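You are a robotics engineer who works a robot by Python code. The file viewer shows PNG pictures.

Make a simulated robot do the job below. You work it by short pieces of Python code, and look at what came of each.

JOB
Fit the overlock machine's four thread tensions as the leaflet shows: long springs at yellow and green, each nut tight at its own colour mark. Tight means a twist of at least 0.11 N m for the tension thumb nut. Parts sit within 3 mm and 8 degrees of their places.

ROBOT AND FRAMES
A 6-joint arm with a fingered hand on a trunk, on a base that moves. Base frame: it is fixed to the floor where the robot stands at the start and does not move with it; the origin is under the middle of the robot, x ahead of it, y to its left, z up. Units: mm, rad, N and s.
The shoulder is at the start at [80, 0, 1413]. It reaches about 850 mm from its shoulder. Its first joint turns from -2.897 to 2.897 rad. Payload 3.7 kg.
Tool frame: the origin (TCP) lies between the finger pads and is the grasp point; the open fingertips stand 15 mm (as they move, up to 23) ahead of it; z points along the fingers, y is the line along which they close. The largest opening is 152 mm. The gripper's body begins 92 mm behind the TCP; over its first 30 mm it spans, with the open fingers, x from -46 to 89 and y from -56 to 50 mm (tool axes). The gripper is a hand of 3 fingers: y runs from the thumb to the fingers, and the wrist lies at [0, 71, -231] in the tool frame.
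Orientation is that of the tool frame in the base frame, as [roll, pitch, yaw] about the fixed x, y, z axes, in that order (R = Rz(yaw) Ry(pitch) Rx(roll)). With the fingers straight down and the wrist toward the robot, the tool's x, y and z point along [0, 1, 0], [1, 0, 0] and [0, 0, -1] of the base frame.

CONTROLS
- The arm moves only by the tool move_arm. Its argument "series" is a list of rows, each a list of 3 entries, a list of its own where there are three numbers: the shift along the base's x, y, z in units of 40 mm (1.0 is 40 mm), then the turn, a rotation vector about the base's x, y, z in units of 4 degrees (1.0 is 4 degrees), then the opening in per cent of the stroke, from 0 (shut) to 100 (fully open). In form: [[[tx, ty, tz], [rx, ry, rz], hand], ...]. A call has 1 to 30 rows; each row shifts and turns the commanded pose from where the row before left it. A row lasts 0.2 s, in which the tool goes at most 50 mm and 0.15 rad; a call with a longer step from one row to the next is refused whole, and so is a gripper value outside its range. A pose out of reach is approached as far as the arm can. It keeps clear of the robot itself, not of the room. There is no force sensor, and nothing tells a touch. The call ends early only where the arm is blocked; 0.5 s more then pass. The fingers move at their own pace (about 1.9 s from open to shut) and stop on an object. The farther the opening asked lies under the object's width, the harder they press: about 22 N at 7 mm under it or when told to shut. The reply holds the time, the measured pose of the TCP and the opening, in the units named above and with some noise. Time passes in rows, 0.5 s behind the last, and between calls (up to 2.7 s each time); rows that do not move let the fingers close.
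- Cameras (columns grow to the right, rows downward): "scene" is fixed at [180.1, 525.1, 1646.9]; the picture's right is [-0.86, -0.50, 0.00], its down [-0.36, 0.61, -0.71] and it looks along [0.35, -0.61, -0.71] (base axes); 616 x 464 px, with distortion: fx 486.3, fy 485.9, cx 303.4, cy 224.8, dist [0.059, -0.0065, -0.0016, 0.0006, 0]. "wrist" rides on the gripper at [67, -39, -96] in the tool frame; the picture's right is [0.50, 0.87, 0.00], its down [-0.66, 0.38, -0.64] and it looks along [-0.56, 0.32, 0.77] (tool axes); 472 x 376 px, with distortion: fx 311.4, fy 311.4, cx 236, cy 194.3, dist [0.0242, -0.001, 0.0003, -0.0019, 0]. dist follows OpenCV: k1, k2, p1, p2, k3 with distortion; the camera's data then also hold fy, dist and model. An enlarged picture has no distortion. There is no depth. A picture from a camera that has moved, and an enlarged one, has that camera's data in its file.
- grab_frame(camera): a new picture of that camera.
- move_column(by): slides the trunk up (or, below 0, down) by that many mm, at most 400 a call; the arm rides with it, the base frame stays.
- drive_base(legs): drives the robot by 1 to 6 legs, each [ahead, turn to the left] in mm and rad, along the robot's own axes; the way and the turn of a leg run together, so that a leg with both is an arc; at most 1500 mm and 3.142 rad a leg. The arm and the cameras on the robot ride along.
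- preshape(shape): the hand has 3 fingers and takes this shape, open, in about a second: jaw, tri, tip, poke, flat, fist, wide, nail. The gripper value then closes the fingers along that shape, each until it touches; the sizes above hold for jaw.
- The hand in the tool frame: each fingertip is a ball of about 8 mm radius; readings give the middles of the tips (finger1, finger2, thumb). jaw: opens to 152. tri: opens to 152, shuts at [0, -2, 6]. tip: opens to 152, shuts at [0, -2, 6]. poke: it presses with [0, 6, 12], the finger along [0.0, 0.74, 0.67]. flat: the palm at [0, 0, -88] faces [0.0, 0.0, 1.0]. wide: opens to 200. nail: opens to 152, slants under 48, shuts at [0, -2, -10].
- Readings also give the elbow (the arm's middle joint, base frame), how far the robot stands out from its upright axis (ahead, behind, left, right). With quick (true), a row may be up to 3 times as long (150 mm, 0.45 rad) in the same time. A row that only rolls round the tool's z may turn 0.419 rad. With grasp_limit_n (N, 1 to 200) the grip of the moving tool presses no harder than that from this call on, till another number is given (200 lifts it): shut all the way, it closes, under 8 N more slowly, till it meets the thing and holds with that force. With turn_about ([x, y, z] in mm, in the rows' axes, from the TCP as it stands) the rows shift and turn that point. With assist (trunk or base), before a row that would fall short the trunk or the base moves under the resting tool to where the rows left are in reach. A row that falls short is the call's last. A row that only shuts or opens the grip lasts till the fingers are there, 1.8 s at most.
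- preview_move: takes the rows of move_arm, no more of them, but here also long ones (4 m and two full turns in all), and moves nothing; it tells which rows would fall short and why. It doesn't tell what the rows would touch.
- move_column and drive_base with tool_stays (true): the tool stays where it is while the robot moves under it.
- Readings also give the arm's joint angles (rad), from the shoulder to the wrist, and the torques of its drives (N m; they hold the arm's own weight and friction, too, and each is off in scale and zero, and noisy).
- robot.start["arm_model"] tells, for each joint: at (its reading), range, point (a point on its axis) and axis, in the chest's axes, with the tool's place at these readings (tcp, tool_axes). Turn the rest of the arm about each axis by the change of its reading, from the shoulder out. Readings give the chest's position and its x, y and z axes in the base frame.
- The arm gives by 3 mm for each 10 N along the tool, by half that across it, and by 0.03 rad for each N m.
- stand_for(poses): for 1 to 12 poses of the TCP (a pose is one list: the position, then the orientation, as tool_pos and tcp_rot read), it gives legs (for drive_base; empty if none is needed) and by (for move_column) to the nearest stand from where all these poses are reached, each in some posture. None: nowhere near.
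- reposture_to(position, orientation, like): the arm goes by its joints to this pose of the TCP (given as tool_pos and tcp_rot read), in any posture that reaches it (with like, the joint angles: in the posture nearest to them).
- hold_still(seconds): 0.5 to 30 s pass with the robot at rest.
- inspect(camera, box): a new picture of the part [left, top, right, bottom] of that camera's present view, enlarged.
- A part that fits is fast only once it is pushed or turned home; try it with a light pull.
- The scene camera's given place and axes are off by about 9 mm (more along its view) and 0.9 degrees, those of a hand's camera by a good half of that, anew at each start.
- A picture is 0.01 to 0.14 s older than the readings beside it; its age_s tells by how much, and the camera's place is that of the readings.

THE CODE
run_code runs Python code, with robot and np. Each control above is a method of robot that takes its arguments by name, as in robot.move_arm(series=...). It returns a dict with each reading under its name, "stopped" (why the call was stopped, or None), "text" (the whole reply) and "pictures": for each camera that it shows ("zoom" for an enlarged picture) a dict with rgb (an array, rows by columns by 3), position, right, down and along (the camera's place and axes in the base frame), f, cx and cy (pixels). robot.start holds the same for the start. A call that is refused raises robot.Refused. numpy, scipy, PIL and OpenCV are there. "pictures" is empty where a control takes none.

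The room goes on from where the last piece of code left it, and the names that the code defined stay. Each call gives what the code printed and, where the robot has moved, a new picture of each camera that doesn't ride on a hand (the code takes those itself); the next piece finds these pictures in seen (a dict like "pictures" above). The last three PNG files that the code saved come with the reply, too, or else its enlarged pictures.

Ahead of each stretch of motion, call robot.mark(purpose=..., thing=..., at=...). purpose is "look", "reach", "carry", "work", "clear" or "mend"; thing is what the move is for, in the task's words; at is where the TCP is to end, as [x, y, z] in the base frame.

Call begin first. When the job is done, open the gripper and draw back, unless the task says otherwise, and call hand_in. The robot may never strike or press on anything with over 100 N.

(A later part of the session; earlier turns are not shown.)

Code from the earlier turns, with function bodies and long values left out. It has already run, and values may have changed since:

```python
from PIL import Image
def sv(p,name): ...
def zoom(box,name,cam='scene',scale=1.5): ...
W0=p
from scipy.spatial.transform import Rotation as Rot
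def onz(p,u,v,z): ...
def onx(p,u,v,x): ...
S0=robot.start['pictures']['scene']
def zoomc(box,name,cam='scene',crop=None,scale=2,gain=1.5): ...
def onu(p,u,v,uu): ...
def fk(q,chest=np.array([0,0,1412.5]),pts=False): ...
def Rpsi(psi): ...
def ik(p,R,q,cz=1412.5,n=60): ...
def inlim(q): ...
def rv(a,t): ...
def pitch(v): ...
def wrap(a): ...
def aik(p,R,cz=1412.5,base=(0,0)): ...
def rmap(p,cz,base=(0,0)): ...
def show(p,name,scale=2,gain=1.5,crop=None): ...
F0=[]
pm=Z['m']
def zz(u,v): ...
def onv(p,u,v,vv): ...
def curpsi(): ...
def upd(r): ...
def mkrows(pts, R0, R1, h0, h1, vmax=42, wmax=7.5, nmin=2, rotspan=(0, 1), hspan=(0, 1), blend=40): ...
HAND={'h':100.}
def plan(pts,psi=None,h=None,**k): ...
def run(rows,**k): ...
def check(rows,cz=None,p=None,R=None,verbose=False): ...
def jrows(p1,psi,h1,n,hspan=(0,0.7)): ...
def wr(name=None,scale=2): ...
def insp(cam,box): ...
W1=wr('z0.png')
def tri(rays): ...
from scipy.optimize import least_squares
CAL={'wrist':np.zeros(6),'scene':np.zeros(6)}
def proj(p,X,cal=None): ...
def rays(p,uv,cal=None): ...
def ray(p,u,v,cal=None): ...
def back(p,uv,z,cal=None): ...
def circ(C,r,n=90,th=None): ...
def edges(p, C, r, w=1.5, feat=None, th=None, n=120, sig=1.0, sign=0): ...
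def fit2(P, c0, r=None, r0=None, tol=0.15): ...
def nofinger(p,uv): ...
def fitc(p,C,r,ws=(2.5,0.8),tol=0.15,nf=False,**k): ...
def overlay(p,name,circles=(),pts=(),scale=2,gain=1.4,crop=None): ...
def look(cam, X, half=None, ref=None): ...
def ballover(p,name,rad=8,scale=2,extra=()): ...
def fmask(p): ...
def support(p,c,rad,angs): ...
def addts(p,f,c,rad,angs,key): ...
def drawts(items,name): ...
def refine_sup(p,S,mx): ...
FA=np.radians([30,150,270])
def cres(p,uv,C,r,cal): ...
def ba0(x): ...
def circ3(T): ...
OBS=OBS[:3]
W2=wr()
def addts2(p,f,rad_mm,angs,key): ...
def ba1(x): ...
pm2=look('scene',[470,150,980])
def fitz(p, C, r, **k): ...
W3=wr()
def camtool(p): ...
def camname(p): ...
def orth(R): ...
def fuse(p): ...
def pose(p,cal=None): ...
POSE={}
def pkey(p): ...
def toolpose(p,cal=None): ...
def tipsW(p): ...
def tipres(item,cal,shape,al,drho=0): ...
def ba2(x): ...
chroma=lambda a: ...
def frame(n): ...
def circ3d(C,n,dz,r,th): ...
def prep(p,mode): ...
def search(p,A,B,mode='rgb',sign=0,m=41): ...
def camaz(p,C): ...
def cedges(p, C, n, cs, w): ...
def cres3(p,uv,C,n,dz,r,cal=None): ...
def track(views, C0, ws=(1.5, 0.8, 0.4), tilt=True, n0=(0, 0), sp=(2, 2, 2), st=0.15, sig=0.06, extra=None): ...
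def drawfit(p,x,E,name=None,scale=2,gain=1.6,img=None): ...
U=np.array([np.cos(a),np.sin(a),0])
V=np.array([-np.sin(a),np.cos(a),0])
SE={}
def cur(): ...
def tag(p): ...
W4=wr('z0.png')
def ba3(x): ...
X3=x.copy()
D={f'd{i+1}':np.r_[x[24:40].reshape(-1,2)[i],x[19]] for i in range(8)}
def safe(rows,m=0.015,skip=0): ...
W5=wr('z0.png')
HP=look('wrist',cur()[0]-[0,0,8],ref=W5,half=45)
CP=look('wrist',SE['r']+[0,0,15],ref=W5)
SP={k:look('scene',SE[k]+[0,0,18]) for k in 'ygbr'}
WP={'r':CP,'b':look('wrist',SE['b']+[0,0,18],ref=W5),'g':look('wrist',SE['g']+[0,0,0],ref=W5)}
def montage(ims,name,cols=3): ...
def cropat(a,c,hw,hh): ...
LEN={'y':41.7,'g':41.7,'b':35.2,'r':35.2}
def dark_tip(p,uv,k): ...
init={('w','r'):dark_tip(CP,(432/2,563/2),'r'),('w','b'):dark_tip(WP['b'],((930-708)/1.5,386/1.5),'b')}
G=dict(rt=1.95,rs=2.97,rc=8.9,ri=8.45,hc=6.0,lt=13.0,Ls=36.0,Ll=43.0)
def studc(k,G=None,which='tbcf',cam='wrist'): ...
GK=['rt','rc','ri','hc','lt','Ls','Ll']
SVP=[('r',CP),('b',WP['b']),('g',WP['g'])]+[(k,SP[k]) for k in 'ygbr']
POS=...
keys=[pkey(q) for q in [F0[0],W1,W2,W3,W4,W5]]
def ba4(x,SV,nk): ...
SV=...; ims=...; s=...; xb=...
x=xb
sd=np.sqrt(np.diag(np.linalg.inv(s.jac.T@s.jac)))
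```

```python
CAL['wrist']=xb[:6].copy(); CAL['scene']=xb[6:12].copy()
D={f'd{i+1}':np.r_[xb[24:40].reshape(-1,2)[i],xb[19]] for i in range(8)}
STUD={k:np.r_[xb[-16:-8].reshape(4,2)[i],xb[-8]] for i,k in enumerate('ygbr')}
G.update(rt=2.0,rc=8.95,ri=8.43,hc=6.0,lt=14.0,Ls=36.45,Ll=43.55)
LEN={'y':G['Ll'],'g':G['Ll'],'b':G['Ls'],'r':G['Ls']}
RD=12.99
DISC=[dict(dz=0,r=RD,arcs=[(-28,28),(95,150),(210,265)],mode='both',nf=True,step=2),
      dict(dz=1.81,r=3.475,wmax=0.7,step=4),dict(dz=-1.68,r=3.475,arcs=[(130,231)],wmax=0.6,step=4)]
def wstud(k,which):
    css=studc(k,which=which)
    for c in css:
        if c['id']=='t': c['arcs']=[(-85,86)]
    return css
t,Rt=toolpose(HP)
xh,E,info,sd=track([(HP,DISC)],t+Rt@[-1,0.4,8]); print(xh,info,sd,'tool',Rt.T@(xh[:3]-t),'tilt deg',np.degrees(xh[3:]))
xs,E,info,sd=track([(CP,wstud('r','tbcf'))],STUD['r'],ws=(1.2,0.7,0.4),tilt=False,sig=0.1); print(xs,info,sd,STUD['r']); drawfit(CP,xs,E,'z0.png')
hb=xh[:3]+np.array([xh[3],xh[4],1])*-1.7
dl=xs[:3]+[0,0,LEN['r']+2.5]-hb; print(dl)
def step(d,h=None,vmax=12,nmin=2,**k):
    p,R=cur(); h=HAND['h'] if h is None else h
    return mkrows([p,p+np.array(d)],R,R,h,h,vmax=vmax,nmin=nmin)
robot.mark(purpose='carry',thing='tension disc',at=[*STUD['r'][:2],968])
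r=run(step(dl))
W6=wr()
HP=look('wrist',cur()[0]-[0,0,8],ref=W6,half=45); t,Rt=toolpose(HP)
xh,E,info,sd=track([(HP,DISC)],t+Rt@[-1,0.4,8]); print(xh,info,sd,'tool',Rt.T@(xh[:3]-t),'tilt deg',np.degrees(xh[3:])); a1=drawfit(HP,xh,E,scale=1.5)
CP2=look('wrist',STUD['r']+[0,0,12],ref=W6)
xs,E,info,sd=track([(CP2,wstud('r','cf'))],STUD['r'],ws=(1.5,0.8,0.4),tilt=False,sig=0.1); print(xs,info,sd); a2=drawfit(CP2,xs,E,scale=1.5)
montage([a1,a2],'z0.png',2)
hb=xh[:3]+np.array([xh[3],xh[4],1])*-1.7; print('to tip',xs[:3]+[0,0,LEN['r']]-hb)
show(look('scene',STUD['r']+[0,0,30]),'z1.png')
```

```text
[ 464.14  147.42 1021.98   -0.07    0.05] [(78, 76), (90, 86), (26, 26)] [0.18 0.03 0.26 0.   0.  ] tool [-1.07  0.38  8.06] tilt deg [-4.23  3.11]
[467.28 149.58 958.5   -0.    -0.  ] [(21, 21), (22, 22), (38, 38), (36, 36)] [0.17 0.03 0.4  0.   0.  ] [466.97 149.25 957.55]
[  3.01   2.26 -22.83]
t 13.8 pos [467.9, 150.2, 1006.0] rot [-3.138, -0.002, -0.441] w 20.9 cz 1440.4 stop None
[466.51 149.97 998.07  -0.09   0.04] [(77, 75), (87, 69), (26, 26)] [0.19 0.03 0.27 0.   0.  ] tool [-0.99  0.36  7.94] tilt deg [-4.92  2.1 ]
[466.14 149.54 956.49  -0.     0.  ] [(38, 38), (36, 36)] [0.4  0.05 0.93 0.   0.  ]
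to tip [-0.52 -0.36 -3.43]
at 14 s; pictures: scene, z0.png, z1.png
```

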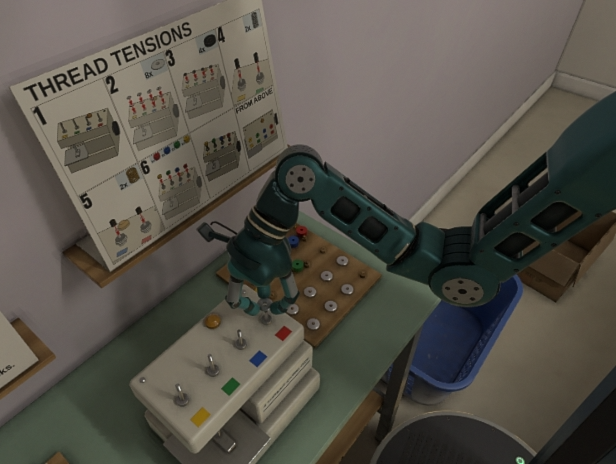

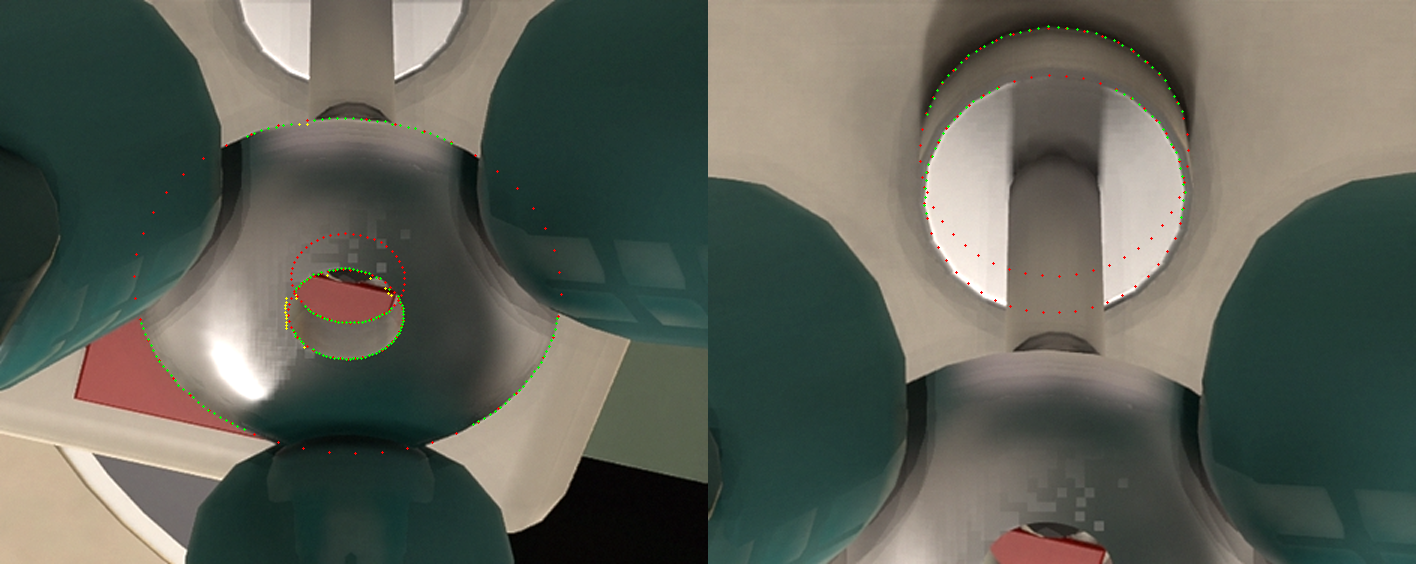

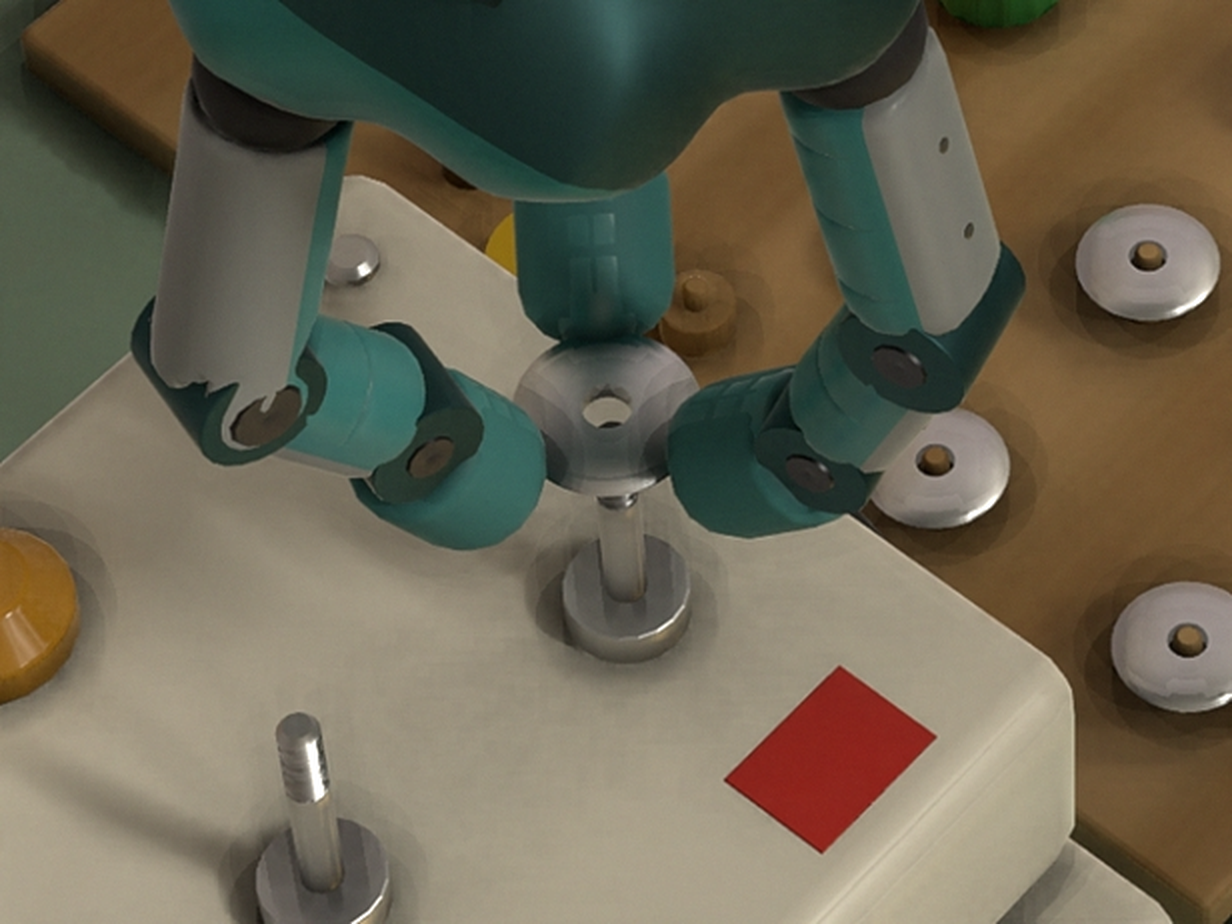

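```python
css=wstud('r','bcf'); css[0]['arcs']=[(-40,41)]
xs,E,info,sd=track([(CP2,css)],xs[:3],ws=(0.6,0.4),tilt=False,sig=0.1); print(xs,info,sd)
off=xs[:3]+[0,0,LEN['r']]-hb; print('wrist: to tip',off)
HS=look('scene',STUD['r']+[0,0,30])
Cg=STUD['r']+(xh[:3]-xs[:3])
DS=[dict(dz=0,r=RD,arcs=[(-28,28),(100,145),(215,260)],mode='rgb',nf=True,step=3),dict(dz=1.81,r=3.475,wmax=0.8,step=8,arcs=[(-70,71)]),dict(dz=-1.68,r=3.475,arcs=[(130,231)],wmax=0.8,step=8)]
xq,E,info,sd=track([(HS,DS)],Cg,n0=xh[3:],tilt=False,sp=(2,2,0.01),ws=(1,0.5)); print('scene',xq[:3]-Cg,info); a=drawfit(HS,xq,E,scale=4)
xs2,E,info,sd=track([(HS,studc('r',which='cf',cam='scene'))],STUD['r'],tilt=False,sp=(2,2,0.01),ws=(1,0.5),sig=0.15); print('stud in scene',xs2[:3]-STUD['r'],info); a=drawfit(HS,xs2,E,scale=4,img=a)
Image.fromarray(cropat(a,proj(HS,STUD['r']+[0,0,25])[0]*4,400,400)).save('z0.png')
print('scene: to tip',off-(xq[:3]-Cg))
```

```text
[466.2  149.55 956.63  -0.     0.  ] [(14, 14), (38, 38), (36, 36)] [0.21 0.04 0.45 0.   0.  ]
wrist: to tip [-0.46 -0.35 -3.28]
scene [-0.11 -0.13 -0.  ] [(45, 43), (14, 11), (13, 13)]
stud in scene [-0.11 -0.07  0.  ] [(15, 13), (32, 31)]
scene: to tip [-0.35 -0.22 -3.28]
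at 14 s; pictures: z0.png
```

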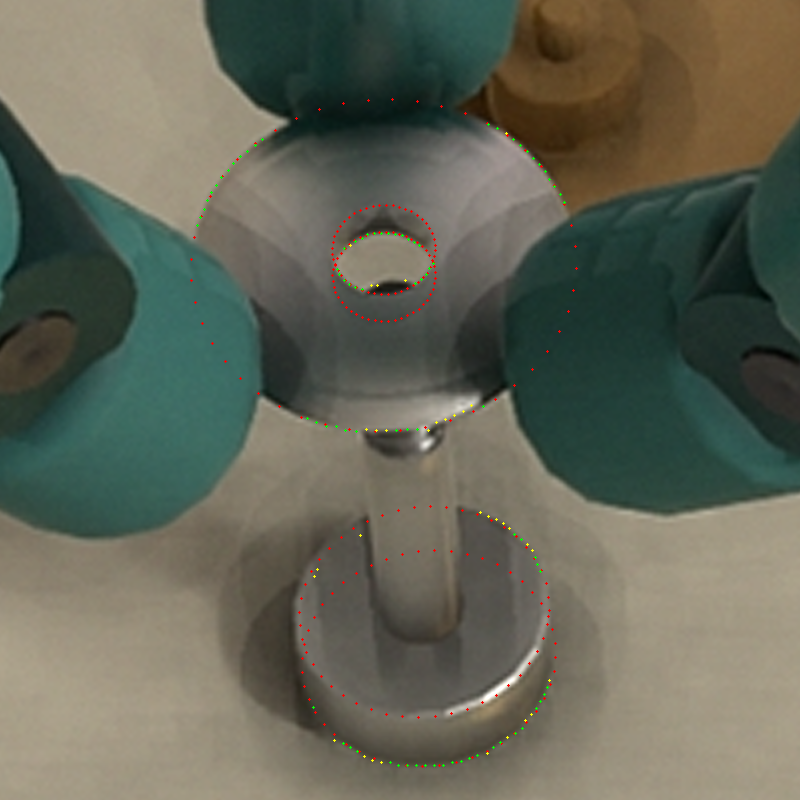

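```python
rows=step([-0.45,-0.33,-1.5],nmin=1)+step([0,0,-9],vmax=4)
r=run(rows); print(r['fingertips'])
def measure(k,model,H0,which='cf',n0=(0,0),name='z0.png',zc=12):
    W=wr(); t,Rt=toolpose(W)
    HP=look('wrist',t+Rt@H0,ref=W,half=45)
    xh,E,info,sd=track([(HP,model)],t+Rt@H0,n0=n0); a1=drawfit(HP,xh,E,scale=1.5)
    H=Rt.T@(xh[:3]-t); print(' held: tool',H,'tilt',np.degrees(xh[3:]),info,'sd',sd[:3])
    CP=look('wrist',STUD[k]+[0,0,zc],ref=W)
    xs,E,info,sd=track([(CP,wstud(k,which))],STUD[k],ws=(1.8,0.8,0.4),tilt=False,sig=0.1); a2=drawfit(CP,xs,E,scale=1.5)
    print(' stud:',xs[:3]-STUD[k],info,'sd',sd[:3]); montage([a1,a2],name,2)
    return xh,xs[:3],H
xh,xs,H=measure('r',DISC,[-1,0.36,8],n0=xh[3:],zc=5); print(xs-xh[:3])
show(look('scene',STUD['r']+[0,0,30]),'z1.png',scale=1.5)
```

```text
t 15.1 pos [467.8, 149.5, 995.7] rot [-3.138, -0.002, -0.441] w 20.9 cz 1440.4 stop None
[[14.8, 8.1, 6.7], [-16.6, 9.8, 5.9], [-0.5, -17.8, 6.0]]
 held: tool [-0.95  0.33  7.96] tilt [-5.31  2.27] [(80, 76), (64, 33), (25, 8)] sd [0.23 0.04 0.32]
 stud: [-0.69 -0.44 -1.15] [(29, 18), (36, 36)] sd [0.47 0.06 1.03]
[ -0.08  -0.43 -31.07]
at 15 s; pictures: scene, z0.png, z1.png
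```

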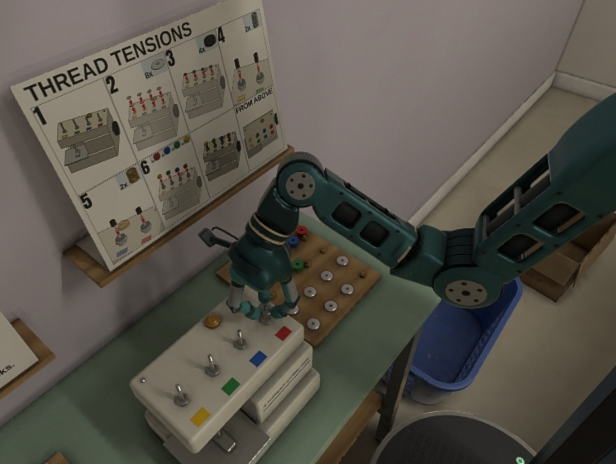

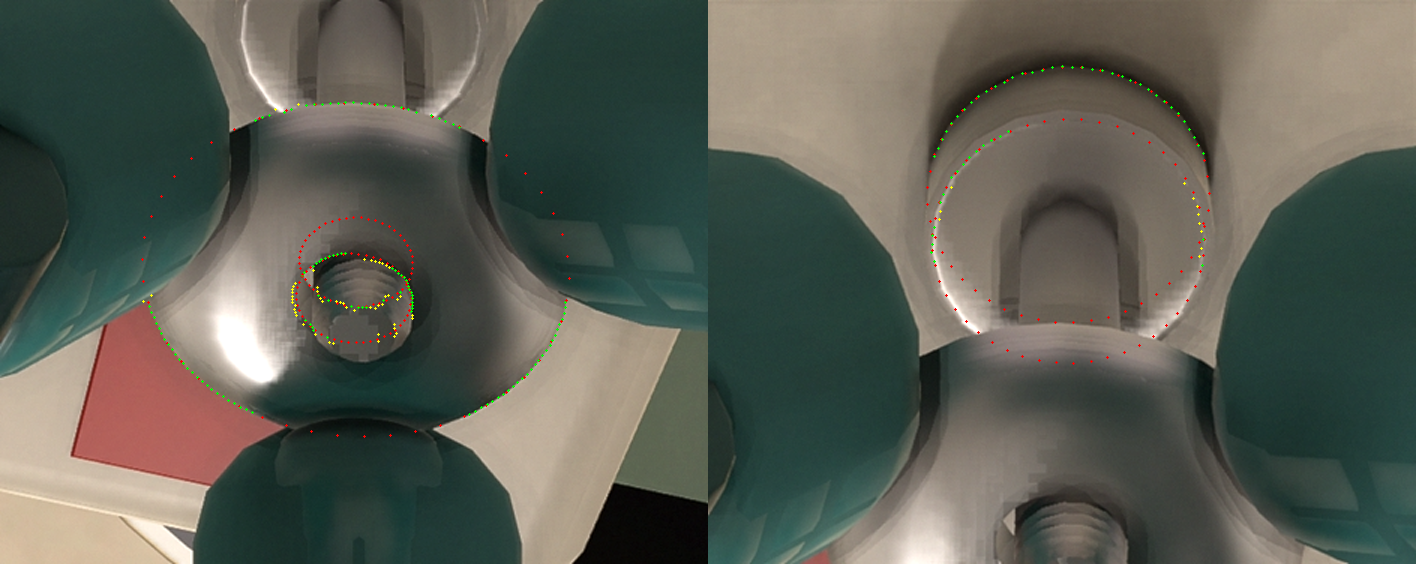

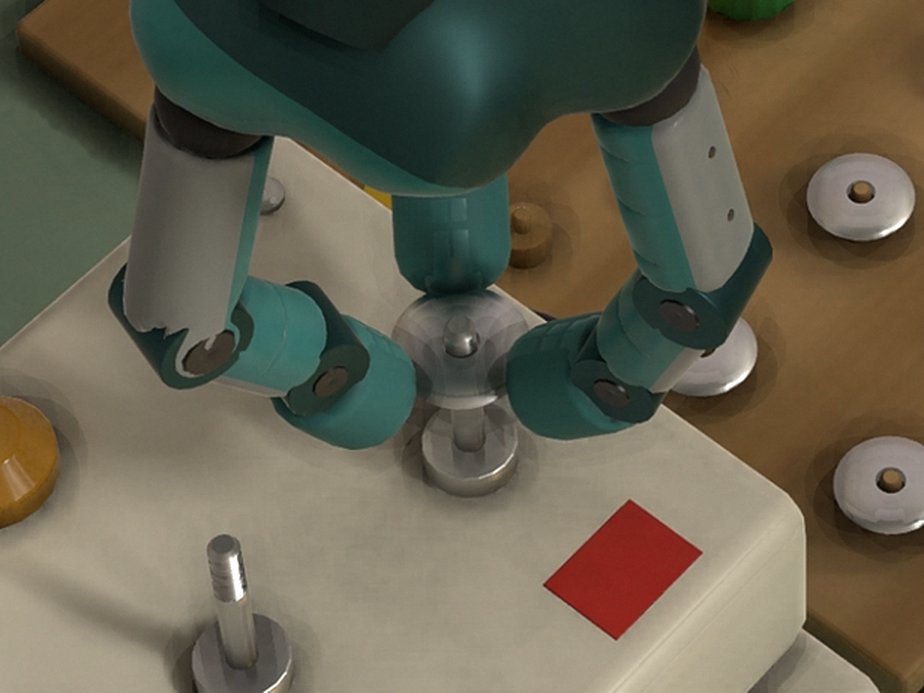

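```python
Z0=[[0,0,0],[0,0,0]]
def hrow(h): return [[[0,0,0],[0,0,0],h]]
def release(dz,dxy=(0,0),h=25):
    rows=step([dxy[0],dxy[1],dz],vmax=9)+hrow(HAND['h'])+hrow(h)
    return run(rows)
r=release(-27.7,(0,-0.3))
W=wr(); a1=overlay(look('wrist',STUD['r']+[0,0,5],ref=W,half=60),None,[(STUD['r']+[0,0,1.7],RD)],scale=1.3); a2=overlay(look('scene',STUD['r']+[0,0,10]),None,[(STUD['r']+[0,0,1.7],RD)],scale=1.3); montage([a1,a2],'z0.png',2)
```

```text
t 17.5 pos [467.1, 149.4, 967.2] rot [-3.138, -0.002, -0.441] w 37.5 cz 1440.4 stop None
at 18 s; pictures: scene, z0.png
```

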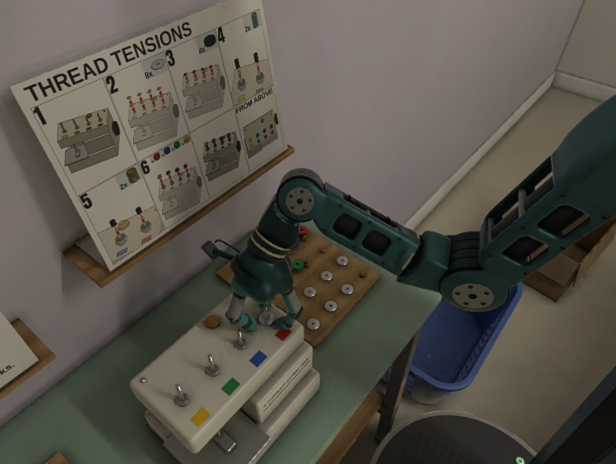

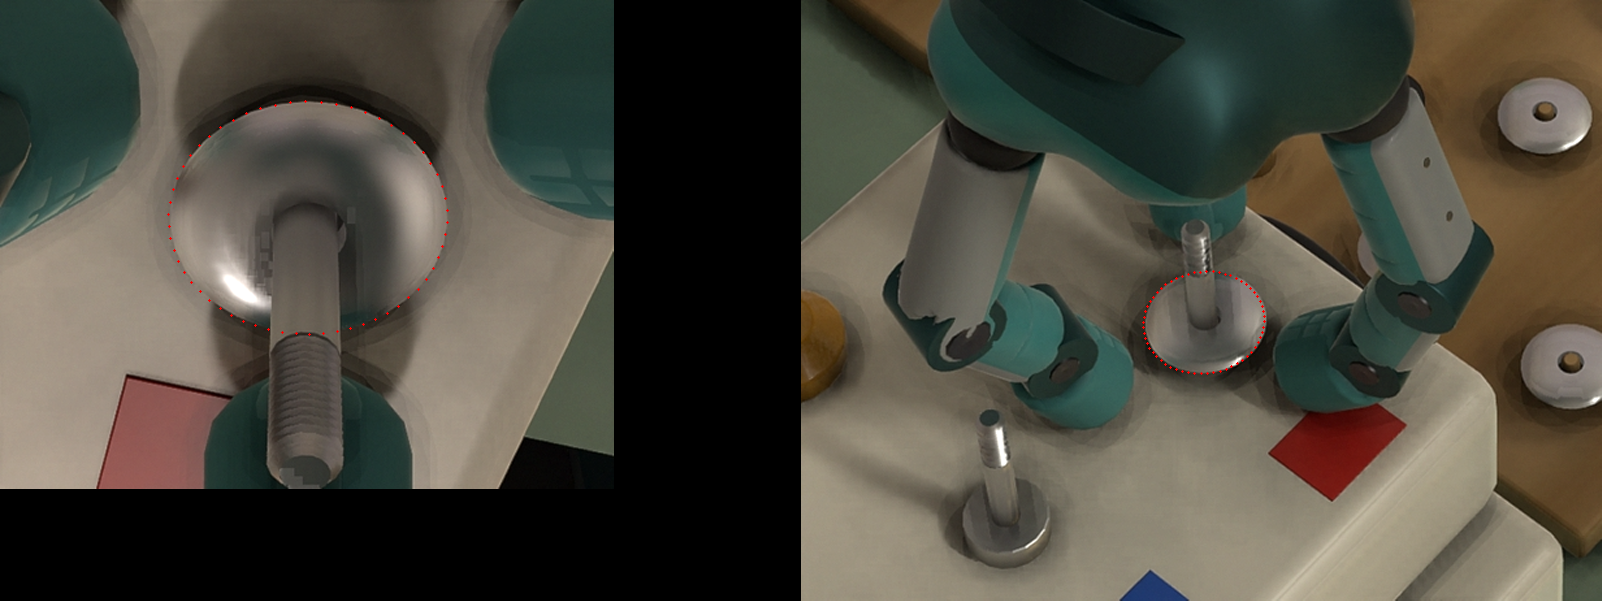

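```python
def uv_(P): return np.array([P@U,P@V,P[2]])
for q in [(527,22),(780,207),(32,442)]: print('top',uv_(onz(pm,*zz(*q),950.5)))
print('studs',[uv_(STUD[k]) for k in 'rbgy'],'knob',uv_(onz(pm,*zz(384,185),957)))
print('discs',uv_(D['d4']),uv_(D['d8']))
# handwheel: silhouette rays touch the outer rim
pts=[(W5,(668/2,20/2)),(W5,(664/2,60/2)),(W5,(650/2,108/2)),(W5,(628/2,157/2)),(pm2,(800/2,371/2)),(pm2,(860/2,401/2)),(pm2,(915/2,446/2)),(W4,(40/2,18/2)),(W4,(52/2,2/2)),(W4,(20/2,27/2))]
def hw(x):
    R=[]
    for p,q in pts:
        X=onv(p,*q,x[0]); R.append(np.hypot(X@U-x[1],X[2]-x[2])-x[3])
    return R
for x0 in ([175,460,890,40],[170,450,870,45]):
    s=least_squares(hw,x0); print(s.x,s.fun)
# table and wall, shelf
print('table corners',uv_(onz(S0,286,204,784)),uv_(onz(S0,442,295,784)))
print('wall foot',uv_(onz(W0,350,15,0)),uv_(onz(W0,95,282,0)),uv_(onz(S0,470,180,0)))
for uw in (700,720,740,760):
    z=onu(S0,64,253,uw)[2]; print(uw,z,[uv_(onz(S0,*q,z)) for q in [(103,283),(295,150)]])
zoom([235,110,335,230],'z0.png'); zoom([50,200,170,300],'z1.png')
```

```text
top [513.37 202.06 950.5 ]
top [376.07 202.31 950.5 ]
top [514.1  445.84 950.5 ]
studs [array([431.14, 233.35, 957.55]), array([430.6 , 293.41, 957.55]), array([430.05, 353.49, 957.55]), array([429.51, 413.61, 957.55])] knob [495.33 296.2  957.  ]
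discs [427.94 110.36 802.77] [484.98 110.35 802.77]
[173.32 454.82 866.45  34.58] [ 0.22 -0.41 -0.23  0.49  0.04  0.23 -0.16  0.22  0.04 -0.44]
[173.32 454.82 866.45  34.58] [ 0.22 -0.41 -0.23  0.49  0.04  0.23 -0.16  0.22  0.04 -0.44]
table corners [ 724.07 -137.05  784.  ] [ 268.92 -138.76  784.  ]
Traceback (most recent call last):
  File "code17", line 21, in rays
    o,R=pose(p,cal); d=np.c_[x,np.ones(len(x))]@R.T
        ~~~~^^^^^^^
  File "code29", line 15, in pose
    t,Rt=toolpose(p,cal); o=t+Rt@Mp; R=Rt@MR
         ~~~~~~~~^^^^^^^
  File "code29", line 20, in toolpose
    k=pkey(p)
  File "code29", line 18, in pkey
    def pkey(p): return tuple(p['tp'])
                              ~^^^^^^
KeyError: 'tp'
at 18 s; pictures: none, as the robot has not moved
```

```python
W0['tp']=F0[0]['tp']; W0['tR']=F0[0]['tR']
print('wall foot',uv_(onz(W0,350,15,0)),uv_(onz(W0,95,282,0)),uv_(onz(S0,470,180,0)))
for uw in (720,740,760,780,800):
    z=onu(S0,64,253,uw)[2]; print(uw,z,[uv_(onz(S0,*q,z)) for q in [(103,283),(295,150)]])
Zs1=zoom([235,110,335,230],'z0.png'); Zs2=zoom([50,200,170,300],'z1.png')
```

```text
wall foot [ 792.39 -119.21    0.  ] [  809.38 -1850.05     0.  ] [  694.91 -1514.1      0.  ]
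720 1052.3905048724764 [array([ 619.42,  390.26, 1052.39]), array([ 619.12,  -57.68, 1052.39])]
740 1033.6611264494718 [array([ 636.27,  385.35, 1033.66]), array([ 635.95,  -76.65, 1033.66])]
760 1014.9317480264672 [array([ 653.11,  380.43, 1014.93]), array([ 652.79,  -95.62, 1014.93])]
780 996.2023696034627 [array([669.96, 375.51, 996.2 ]), array([ 669.62, -114.58,  996.2 ])]
800 977.4729911804582 [array([686.8 , 370.6 , 977.47]), array([ 686.46, -133.55,  977.47])]
at 18 s; pictures: z0.png, z1.png
```

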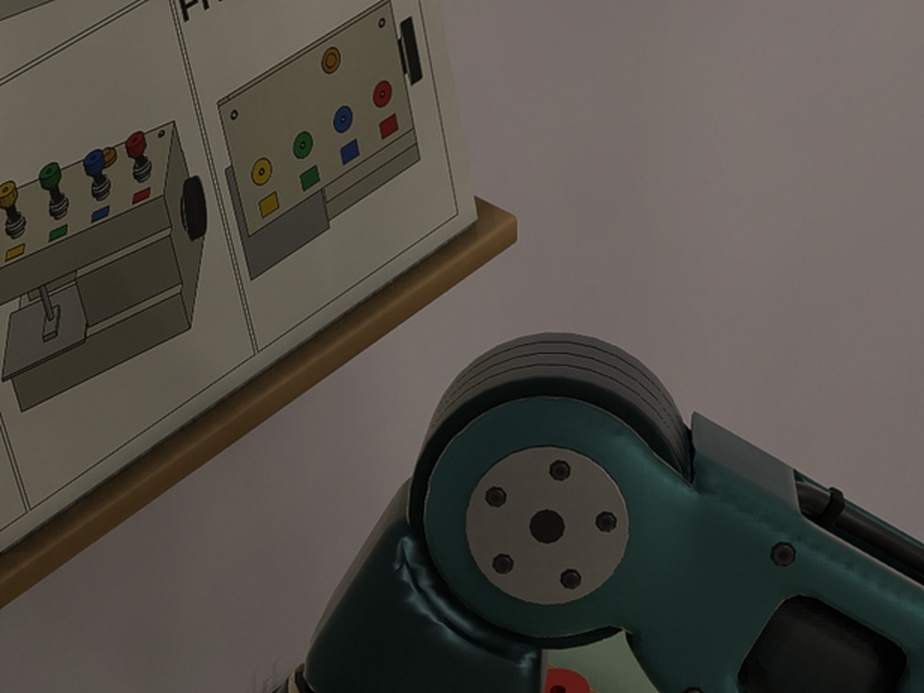

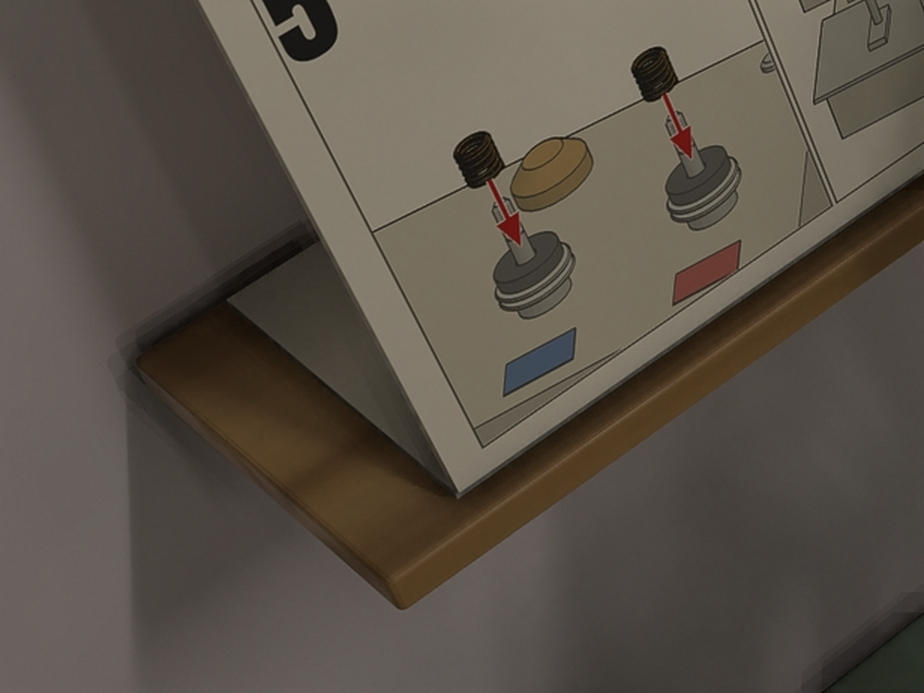

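```python
def handsph(w):
    S=[]
    for a in FA:
        e=np.array([np.cos(a),np.sin(a),0]); ez=np.array([0,0,1.]); rho=w/2+10.5
        kn=e*(50+0.22*w)+ez*-36; dj=e*(rho+13)+ez*-8; b=e*36+ez*-90
        S+=[(e*rho+ez*4,10.5),(dj,11),((dj+kn)/2,10),(kn,12),((kn+b)/2,11),(e*32+ez*-108,22)]
    S+=[(np.array([0,0,-120.]),42),(np.array([80,-46,-112.]),22),(np.array([0,30,-180.]),40),(np.array([0,71,-231.]),55)]
    return np.array([s[0] for s in S]),np.array([s[1] for s in S])
UVW=np.array([U,V,[0,0,1.]])
BOX={'head':([374,198,784],[516,448,951.5]),'body':([338,196,784],[516,448,912]),'wheel':([418,171,830],[492,200,903]),'knob':([480,281,950],[511,312,964]),
     'shelf':([630,-100,1000],[800,395,1045]),'leaflet':([640,-80,1030],[800,370,1400]),'wall':([732,-2000,0],[900,2000,2000])}
CYL={}  # name: (x,y,r,ztop)
for k in 'ygbr': CYL['stud'+k]=(STUD[k][0],STUD[k][1],3.2,STUD[k][2]+LEN[k])
def clear(rows,p=None,R=None,skip=(),held=None,verbose=False):
    if p is None: p,R=cur()
    worst={}; h0=HAND['h']
    for t,w,h in rows:
        for j in range(4):
            p=p+np.array(t)*10; R=Rot.from_rotvec(np.radians(np.array(w))).as_matrix()@R
            S,rad=handsph(max(h*1.52,held[0]*2 if held else 0)); X=p+S@R.T; Y=X@UVW.T
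            for n,(lo,hi) in BOX.items():
                d=(np.linalg.norm(np.maximum(0,np.maximum(np.array(lo)-Y,Y-np.array(hi))),axis=1)-rad).min(); worst[n]=min(worst.get(n,1e9),d)
            if held: X=np.r_[X,[p+R@[0,0,held[1]-held[0]]]]; rad=np.r_[rad,held[0]]
            for n,(cx,cy,cr,zt) in CYL.items():
                if n in skip: continue
                d=(np.hypot(np.maximum(0,np.hypot(X[:,0]-cx,X[:,1]-cy)-cr),np.maximum(0,X[:,2]-zt))-rad).min(); worst[n]=min(worst.get(n,1e9),d)
    return {k:round(float(v),1) for k,v in sorted(worst.items(),key=lambda kv:kv[1])[:5]}
def clear2(rows,n0=0,**k):
    # clearance of the rows after the first n0
    p,R=cur()
    for t,w,h in rows[:n0]: p=p+np.array(t)*40; R=Rot.from_rotvec(np.radians(np.array(w)*4)).as_matrix()@R
    return clear(rows[n0:],p,R,**k)
def to_board(P,psi,h,ztop=1022,zapp=60):
    p0=cur()[0]; P=np.array(P,float); v0=p0@V
    mid=P+V*max(0,min(60-P@V,60)); mid[2]=ztop-5
    if P@V>40: mid=P+[0,0,0]; mid[2]=ztop-5
    edge=U*(0.5*(p0@U+P@U))+V*min(125,v0); edge[2]=ztop
    pts=[np.r_[p0[:2],ztop+8],edge,np.r_[P[:2],P[2]+zapp+ (90 if P@V>40 else 0)],P]
    return plan(pts,psi=psi,h=h,blend=60,rotspan=(0.1,0.8))
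rows=to_board(D['d2']+[0,0,6],-25,25); print(len(rows),check(rows),clear2(rows,2))
p,R=cur()
for t,w,h in rows: p=p+np.array(t)*40; print(p,end=' ')
```

```text
12 [0.43 0.35 0.24 0.19 0.17 0.19 0.24 0.28 0.32 0.4  0.49 0.53] {'studr': 12.3, 'studb': 27.1, 'head': 46.9, 'knob': 56.6, 'studg': 73.8}
[467.41 149.14 980.69] [ 467.22  148.23 1008.11] [ 460.91  117.55 1027.62] [ 452.65   77.43 1023.32] [ 444.99   40.05 1008.28] [438.75   9.38 981.72] [433.42 -16.88 950.4 ] [428.1  -43.1  919.05] [422.8  -69.22 887.61] [419.7  -84.46 849.95] [419.56 -85.17 822.51] [419.56 -85.17 808.77]
at 18 s; pictures: none, as the robot has not moved
```

```python
def reach_disc(k,psi):
    P=D[k]+[0,0,6.2]; rows=safe(to_board(P,psi,25)); c=clear2(rows,2); print(c); assert min(c.values())>5
    robot.mark(purpose='reach',thing='tension disc',at=[float(v) for v in P])
    run(rows)
    W=wr(); t,Rt=toolpose(W); p=look('wrist',t+Rt@[0,0,6],ref=W,half=50)
    full=[dict(dz=0,r=RD,mode='both',nf=True,step=3),dict(dz=1.81,r=3.475,wmax=0.4,step=8,arcs=[(-50,51)])]
    xx,E,info,sd=track([(p,full[:1])],D[k],ws=(3,1.2,0.5),tilt=False); H=Rt.T@(xx[:3]-t); print(' disc in tool',H,info,'world',xx[:3]-D[k]); drawfit(p,xx,E,'z0.png',scale=1.2)
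    return Rt@(H-[-0.3,0,6.3])
d=reach_disc('d2',-25); print(d)
```

```text
{'studr': 12.3, 'studb': 27.1, 'head': 46.9, 'knob': 56.6, 'studg': 73.8}
t 20.3 pos [418.9, -86.2, 808.4] rot [3.139, -0.001, -0.433] w 37.5 cz 1440.4 stop None
 disc in tool [-0.85 -0.99  6.77] [(109, 108)] world [-0.71  0.27 -1.27]
[-0.08  1.12 -0.47]
at 20 s; pictures: scene, z0.png
```

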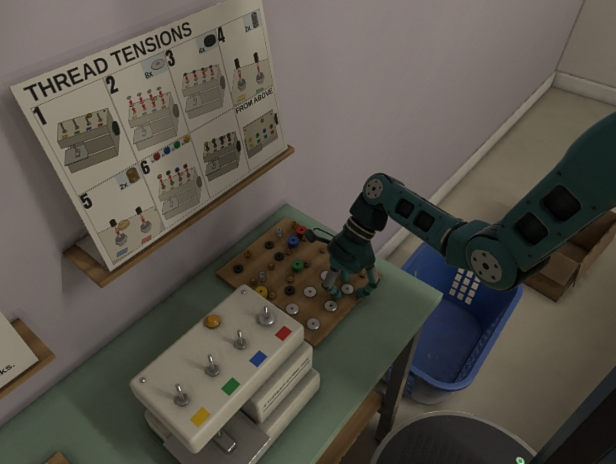

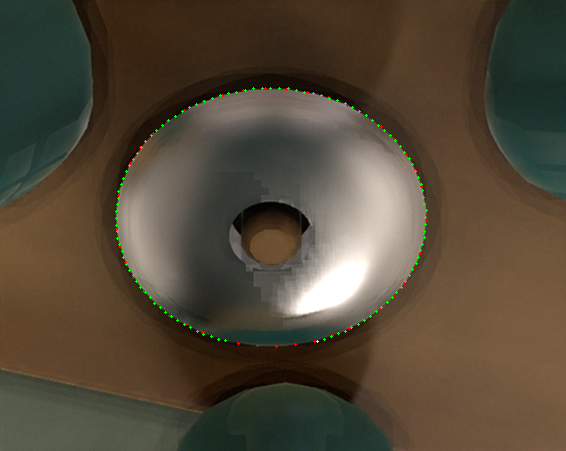

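```python
def grip(d,limit=6):
    d=np.array(d); rows=[]
    if np.linalg.norm(d)>0.7: rows+=step(d,nmin=1)+hrow(HAND['h'])
    return run(rows+hrow(0),grasp_limit_n=limit)
def heldfit(model,H0,name='z1.png',n0=(0,0),ws=(1.5,0.8,0.4),half=45,**k):
    W=wr(); t,Rt=toolpose(W); p=look('wrist',t+Rt@H0,ref=W,half=half)
    xh,E,info,sd=track([(p,model)],t+Rt@H0,n0=n0,ws=ws,**k); a=drawfit(p,xh,E,name,scale=1.2)
    H=Rt.T@(xh[:3]-t); print(' held: tool',H,'tilt',np.degrees(xh[3:]),info); return H,xh,a
def to_stud(k,H,below,psi=-25,gap=5.0,zapp=70):
    # below: from the part's centre down to the mouth of its hole
    p0=cur()[0]; T=STUD[k]+[0,0,LEN[k]+gap+below]-Rpsi(psi)@H
    ztop=max(T[2]+16,1026 if k=='r' else 1030 if k=='b' else 1036)
    edge=U*(0.5*(p0@U+T@U))+V*max(110,min(p0@V,120)); edge[2]=ztop
    pts=[p0+[0,0,zapp+(90 if p0@V>40 else 0)],edge,np.r_[T[:2],ztop],T]
    rows=plan(pts,psi=psi,blend=60,rotspan=(0.25,0.85))
    return rows,T
def carry(k,H,below,thing,held,psi=-25,skip=()):
    rows,T=to_stud(k,H,below,psi); safe(rows); c=clear2(rows,1,held=held,skip=('stud'+k,)+tuple(skip)); print(c); assert min(c.values())>5
    robot.mark(purpose='carry',thing=thing,at=[float(v) for v in np.r_[T[:2],T[2]-35]])
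    return run(rows)
r=grip(d); assert 18<r['gripper_width']<27
H,xh,_=heldfit(DISC[:1],[-0.5,0,6.5])
rows,T=to_stud('r',H,1.7); p,R=cur()
for t,w,h in rows: p=p+np.array(t)*40; print(p,end=' ')
print(check(rows))
```

```text
t 22.2 pos [418.3, -84.7, 807.7] rot [3.139, -0.001, -0.433] w 21.6 cz 1440.4 stop None
 held: tool [ 0.21 -0.52  4.84] tilt [-1.27  1.49] [(79, 79)]
[418.76 -85.12 820.83] [418.78 -85.02 846.63] [420.48 -76.7  884.12] [424.77 -55.75 916.23] [429.55 -32.38 946.7 ] [434.34  -9.01 977.17] [ 439.85   17.93 1004.19] [ 446.77   51.83 1021.03] [ 454.41   89.29 1026.  ] [ 462.14  127.21 1026.  ] [ 466.51  148.65 1018.42] [ 466.55  148.86 1005.54] [0.49 0.41 0.32 0.26 0.22 0.17 0.14 0.15 0.2  0.26 0.31 0.35]
at 22 s; pictures: scene, z1.png
```

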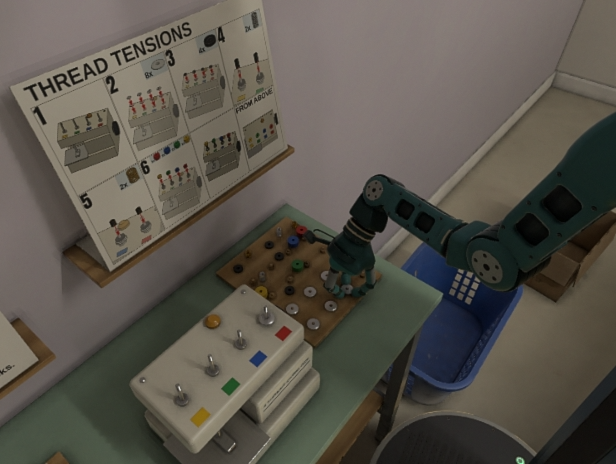

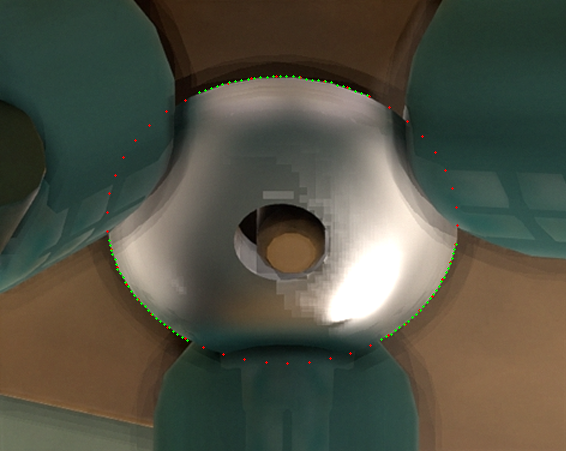

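```python
def joint(W,items,H0,n0=(0,0),ws=(1.5,0.8,0.4),spH=(1.5,1.5,1.5),st=0.1,sig=0.07,d0=None):
    # items: (picture, circles, anchor); anchor None = the held part, else a fixed point
    key=pkey(W); base=POSE[key]
    x=np.r_[np.zeros(6),H0,n0]; x0=x.copy(); S=np.r_[.8,.8,.8,2.,2.,2.,spH,st,st]
    if d0 is not None: x[:3]=d0
    def setp(x):
        t=base[0]+x[:3]; R=Rot.from_rotvec(x[3:6]/1000).as_matrix()@base[1]; POSE[key]=(t,R); return t+R@x[6:9],[x[9],x[10],1.]
    for w in ws:
        C,n=setp(x)
        E=[(p,cs,cedges(p,C if A is None else A,n if A is None else [0,0,1.],cs,w*(1 if camname(p)=='wrist' else 1.5)),A) for p,css,A in items for cs in css]
        def res(x):
            C,n=setp(x); return [cres3(p,uv,C if A is None else A,n if A is None else [0,0,1.],cs['dz'],cs['r']) for p,cs,uv,A in E]
        def f(x,sc):
            R=np.concatenate([r/(cs.get('sig',sig)*(1 if camname(p)=='wrist' else 2.2)) for r,(p,cs,uv,A) in zip(res(x),E)])
            return np.r_[0.5*np.sign(R)*sc*np.sqrt(np.log1p((R/sc)**2)),(x-x0)/S]
        for sc in (w/sig/2,w/sig/6,1.0):
            s=least_squares(f,x,args=(max(sc,1.0),),x_scale=[1,1,1,5,5,5,1,1,1,.1,.1],ftol=1e-5,xtol=1e-5); x=s.x
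    rs=res(x); C,n=setp(x)
    info=[(camname(p)[0]+cs.get('id','h'),len(r),int((np.abs(r)<(0.13 if camname(p)=='wrist' else 0.3)).sum())) for r,(p,cs,uv,A) in zip(rs,E)]
    ims=[]; done=[]
    for p,_,_ in items:
        if any(p is q for q in done): continue
        done.append(p); sc=1 if camname(p)=='wrist' else 3; a=overlay(p,None,scale=sc,gain=1.6)
        for q,cs,uv,A in E:
            if q is p: a=drawfit(p,np.r_[C,n[:2]] if A is None else np.r_[A,0,0],[(p,cs,uv)],scale=sc,img=a)
        ims.append(a if sc==1 else cropat(a,proj(p,C-[0,0,10])[0]*3,236,188))
    return dict(C=C,n=np.array(n),H=x[6:9],d=x[:6],info=info,ims=ims,sd=np.sqrt(np.diag(np.linalg.inv(s.jac.T@s.jac))))
STACK={'y':[],'g':[],'b':[],'r':['d']}
def landmarks(k,W,own='b'):
    items=[]; i='rbgy'.index(k)
    p=look('wrist',STUD[k]+[0,0,LEN[k]-22],ref=W)
    css=wstud(k,own+('' if STACK[k] else 'cf'))
    for c in css:
        if c['id']=='b': c['arcs']=[(-50,51)]
    items.append((p,css,STUD[k]))
    for j in (i-1,i+1):
        if 0<=j<4:
            n='rbgy'[j]
            if 'n' in STACK[n]: continue
            which=('t' if 's' in STACK[n] else 'tb')+('' if STACK[n] else 'cf')
            p=look('wrist',STUD[n]+[0,0,LEN[n]-(10 if STACK[n] else 18)],ref=W,half=45); css=wstud(n,which)
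            for c in css: c['nf']=True
            items.append((p,css,STUD[n]))
    return items
def align(k,model,smodel,H0,below,n0=(0,0),own='b',**kw):
    W=wr(); t,Rt=toolpose(W)
    HP=look('wrist',t+Rt@H0,ref=W,half=45)
    xh,E,info,sd=track([(HP,model)],t+Rt@H0,n0=n0)
    HS=look('scene',xh[:3]-[0,0,10])
    J=joint(W,[(HP,model,None),(HS,smodel,None)]+landmarks(k,W,own),Rt.T@(xh[:3]-t),xh[3:],**kw)
    montage(J['ims'],'z0.png',3); J['off']=STUD[k]+[0,0,LEN[k]]-(J['C']-J['n']*below)
    print(' held',J['H'],'tilt',np.degrees(J['n'][:2]),'pose fix',J['d'],'\n ',J['info'],'\n  to tip',J['off']); return J
r=carry('r',np.array([0,-0.3,5.5]),1.7,'tension disc',(13,7.3))
J=align('r',DISC,DS,np.array([0,-0.3,5.5]),1.7)
```

```text
{'studb': 20.0, 'head': 40.2, 'knob': 52.4, 'studg': 64.8, 'body': 79.7}
t 25.1 pos [467.2, 149.2, 1007.8] rot [3.142, 0.004, -0.432] w 21.6 cz 1440.4 stop None
 held [ 0.64 -0.54  4.81] tilt [1.05 0.11] pose fix [ 0.58  1.17  0.27  0.83  0.17 -0.26] 
  [('wh', 79, 77), ('wh', 89, 77), ('wh', 26, 24), ('sh', 47, 47), ('sh', 18, 16), ('sh', 13, 13), ('wb', 17, 16), ('wt', 22, 22), ('wb', 22, 22), ('wc', 28, 18), ('wf', 35, 28)] 
  to tip [-1.98 -0.95 -7.07]
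at 25 s; pictures: scene, z0.png
```

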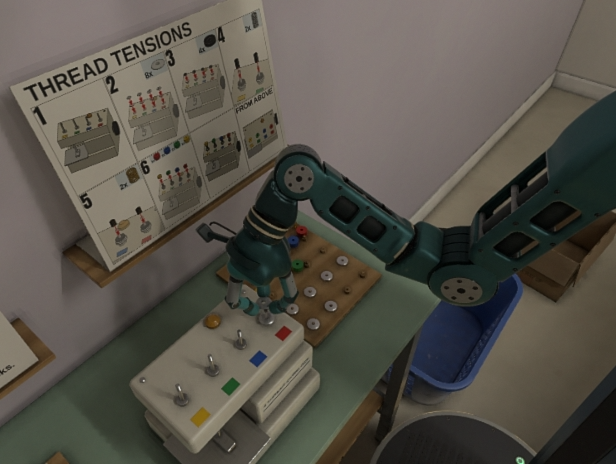

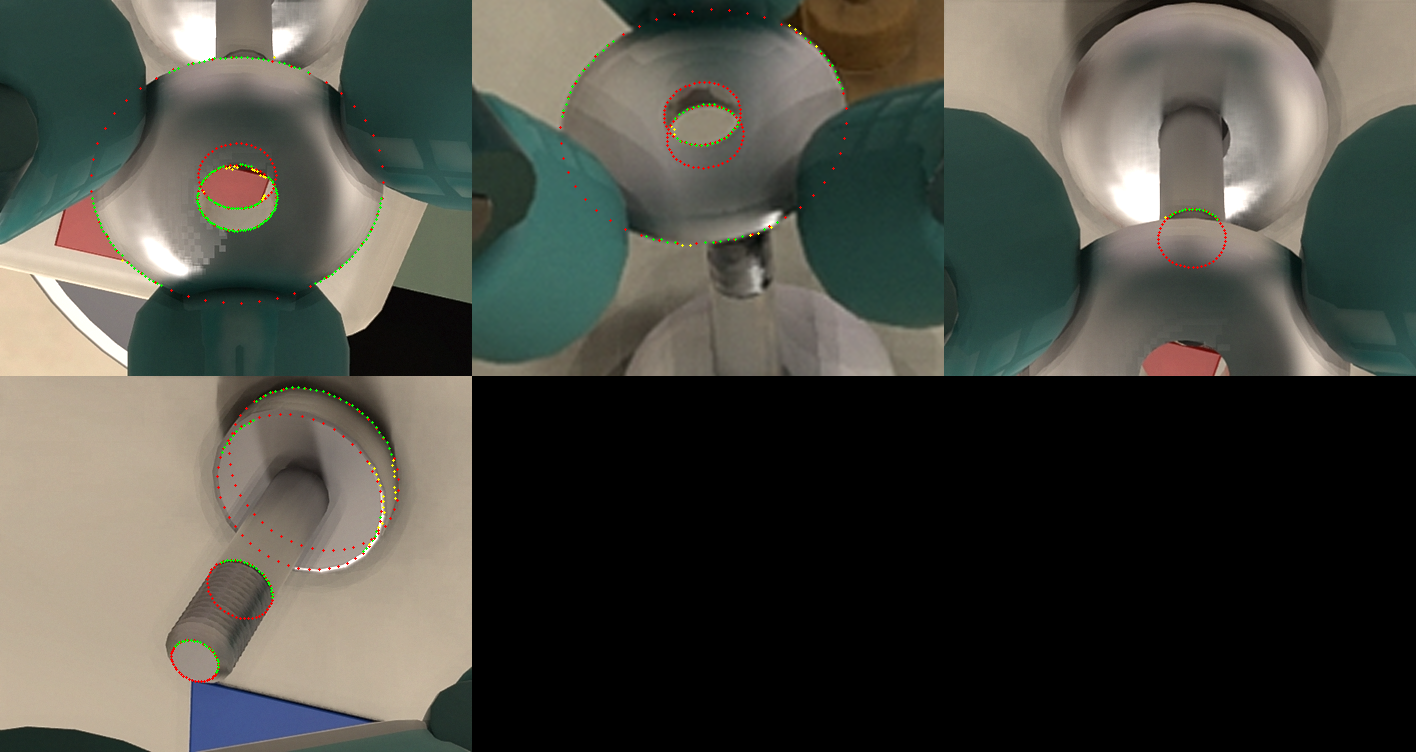

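```python
SEAT={'d':3.5,'w':6.0}
def seatz(k): return STUD[k][2]+sum(SEAT[c] for c in STACK[k])
def nudge(J,gap=2.0):
    o=J['off']; return run(step([o[0],o[1],min(0,o[2]+gap)],nmin=2))
def thread(k,J,below,h=25,above=1.0):
    o=J['off']; bottom=(J['C']-J['n']*below)[2]; tz=cur()[0][2]
    dz=max(seatz(k)+above-bottom,(951.5+14.5+1.0)-tz)
    d1=min(0,o[2]+1.2)
    rows=step([o[0],o[1],d1],nmin=1 if np.hypot(o[0],o[1])<0.8 else 2)
    if np.hypot(o[0],o[1])>0.8: rows+=hrow(HAND['h'])
    rem=dz-d1
    rows+=[[[0,0,-2/40],[0,0,0],HAND['h']],[[0,0,-4/40],[0,0,0],HAND['h']]]+step([0,0,rem+6],vmax=10)
    print(' lower by',round(dz,1),'ends',round(bottom+dz-seatz(k),1),'over the seat')
    return run(rows)
nudge(J)
J=align('r',DISC,DS,J['H'],1.7,J['n'][:2])
assert np.hypot(*J['off'][:2])<1.2
r=thread('r',J,1.7)
H,xh,a=heldfit(DISC[:1],J['H'],n0=J['n'][:2]); print(xh[:3]-STUD['r'])
```

```text
t 26.0 pos [464.5, 148.7, 1002.0] rot [3.142, 0.004, -0.432] w 22.0 cz 1440.4 stop None
 held [ 0.65 -0.49  4.67] tilt [0.52 0.7 ] pose fix [ 0.91  0.31  1.4   0.86 -1.3  -0.14] 
  [('wh', 78, 76), ('wh', 90, 89), ('wh', 26, 24), ('sh', 47, 47), ('sh', 15, 15), ('sh', 13, 13), ('wb', 11, 11), ('wt', 22, 22), ('wb', 22, 22), ('wc', 28, 18), ('wf', 27, 21)] 
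  to tip [ 0.01  0.17 -2.51]
 lower by -34.5 ends 1.0 over the seat
t 27.9 pos [466.4, 150.1, 967.6] rot [3.142, 0.004, -0.432] w 21.1 cz 1440.4 stop None
 held: tool [-0.9   1.    7.81] tilt [-0.04  1.86] [(75, 60)]
[-2.64 -0.67  2.8 ]
at 28 s; pictures: scene, z0.png, z1.png
```

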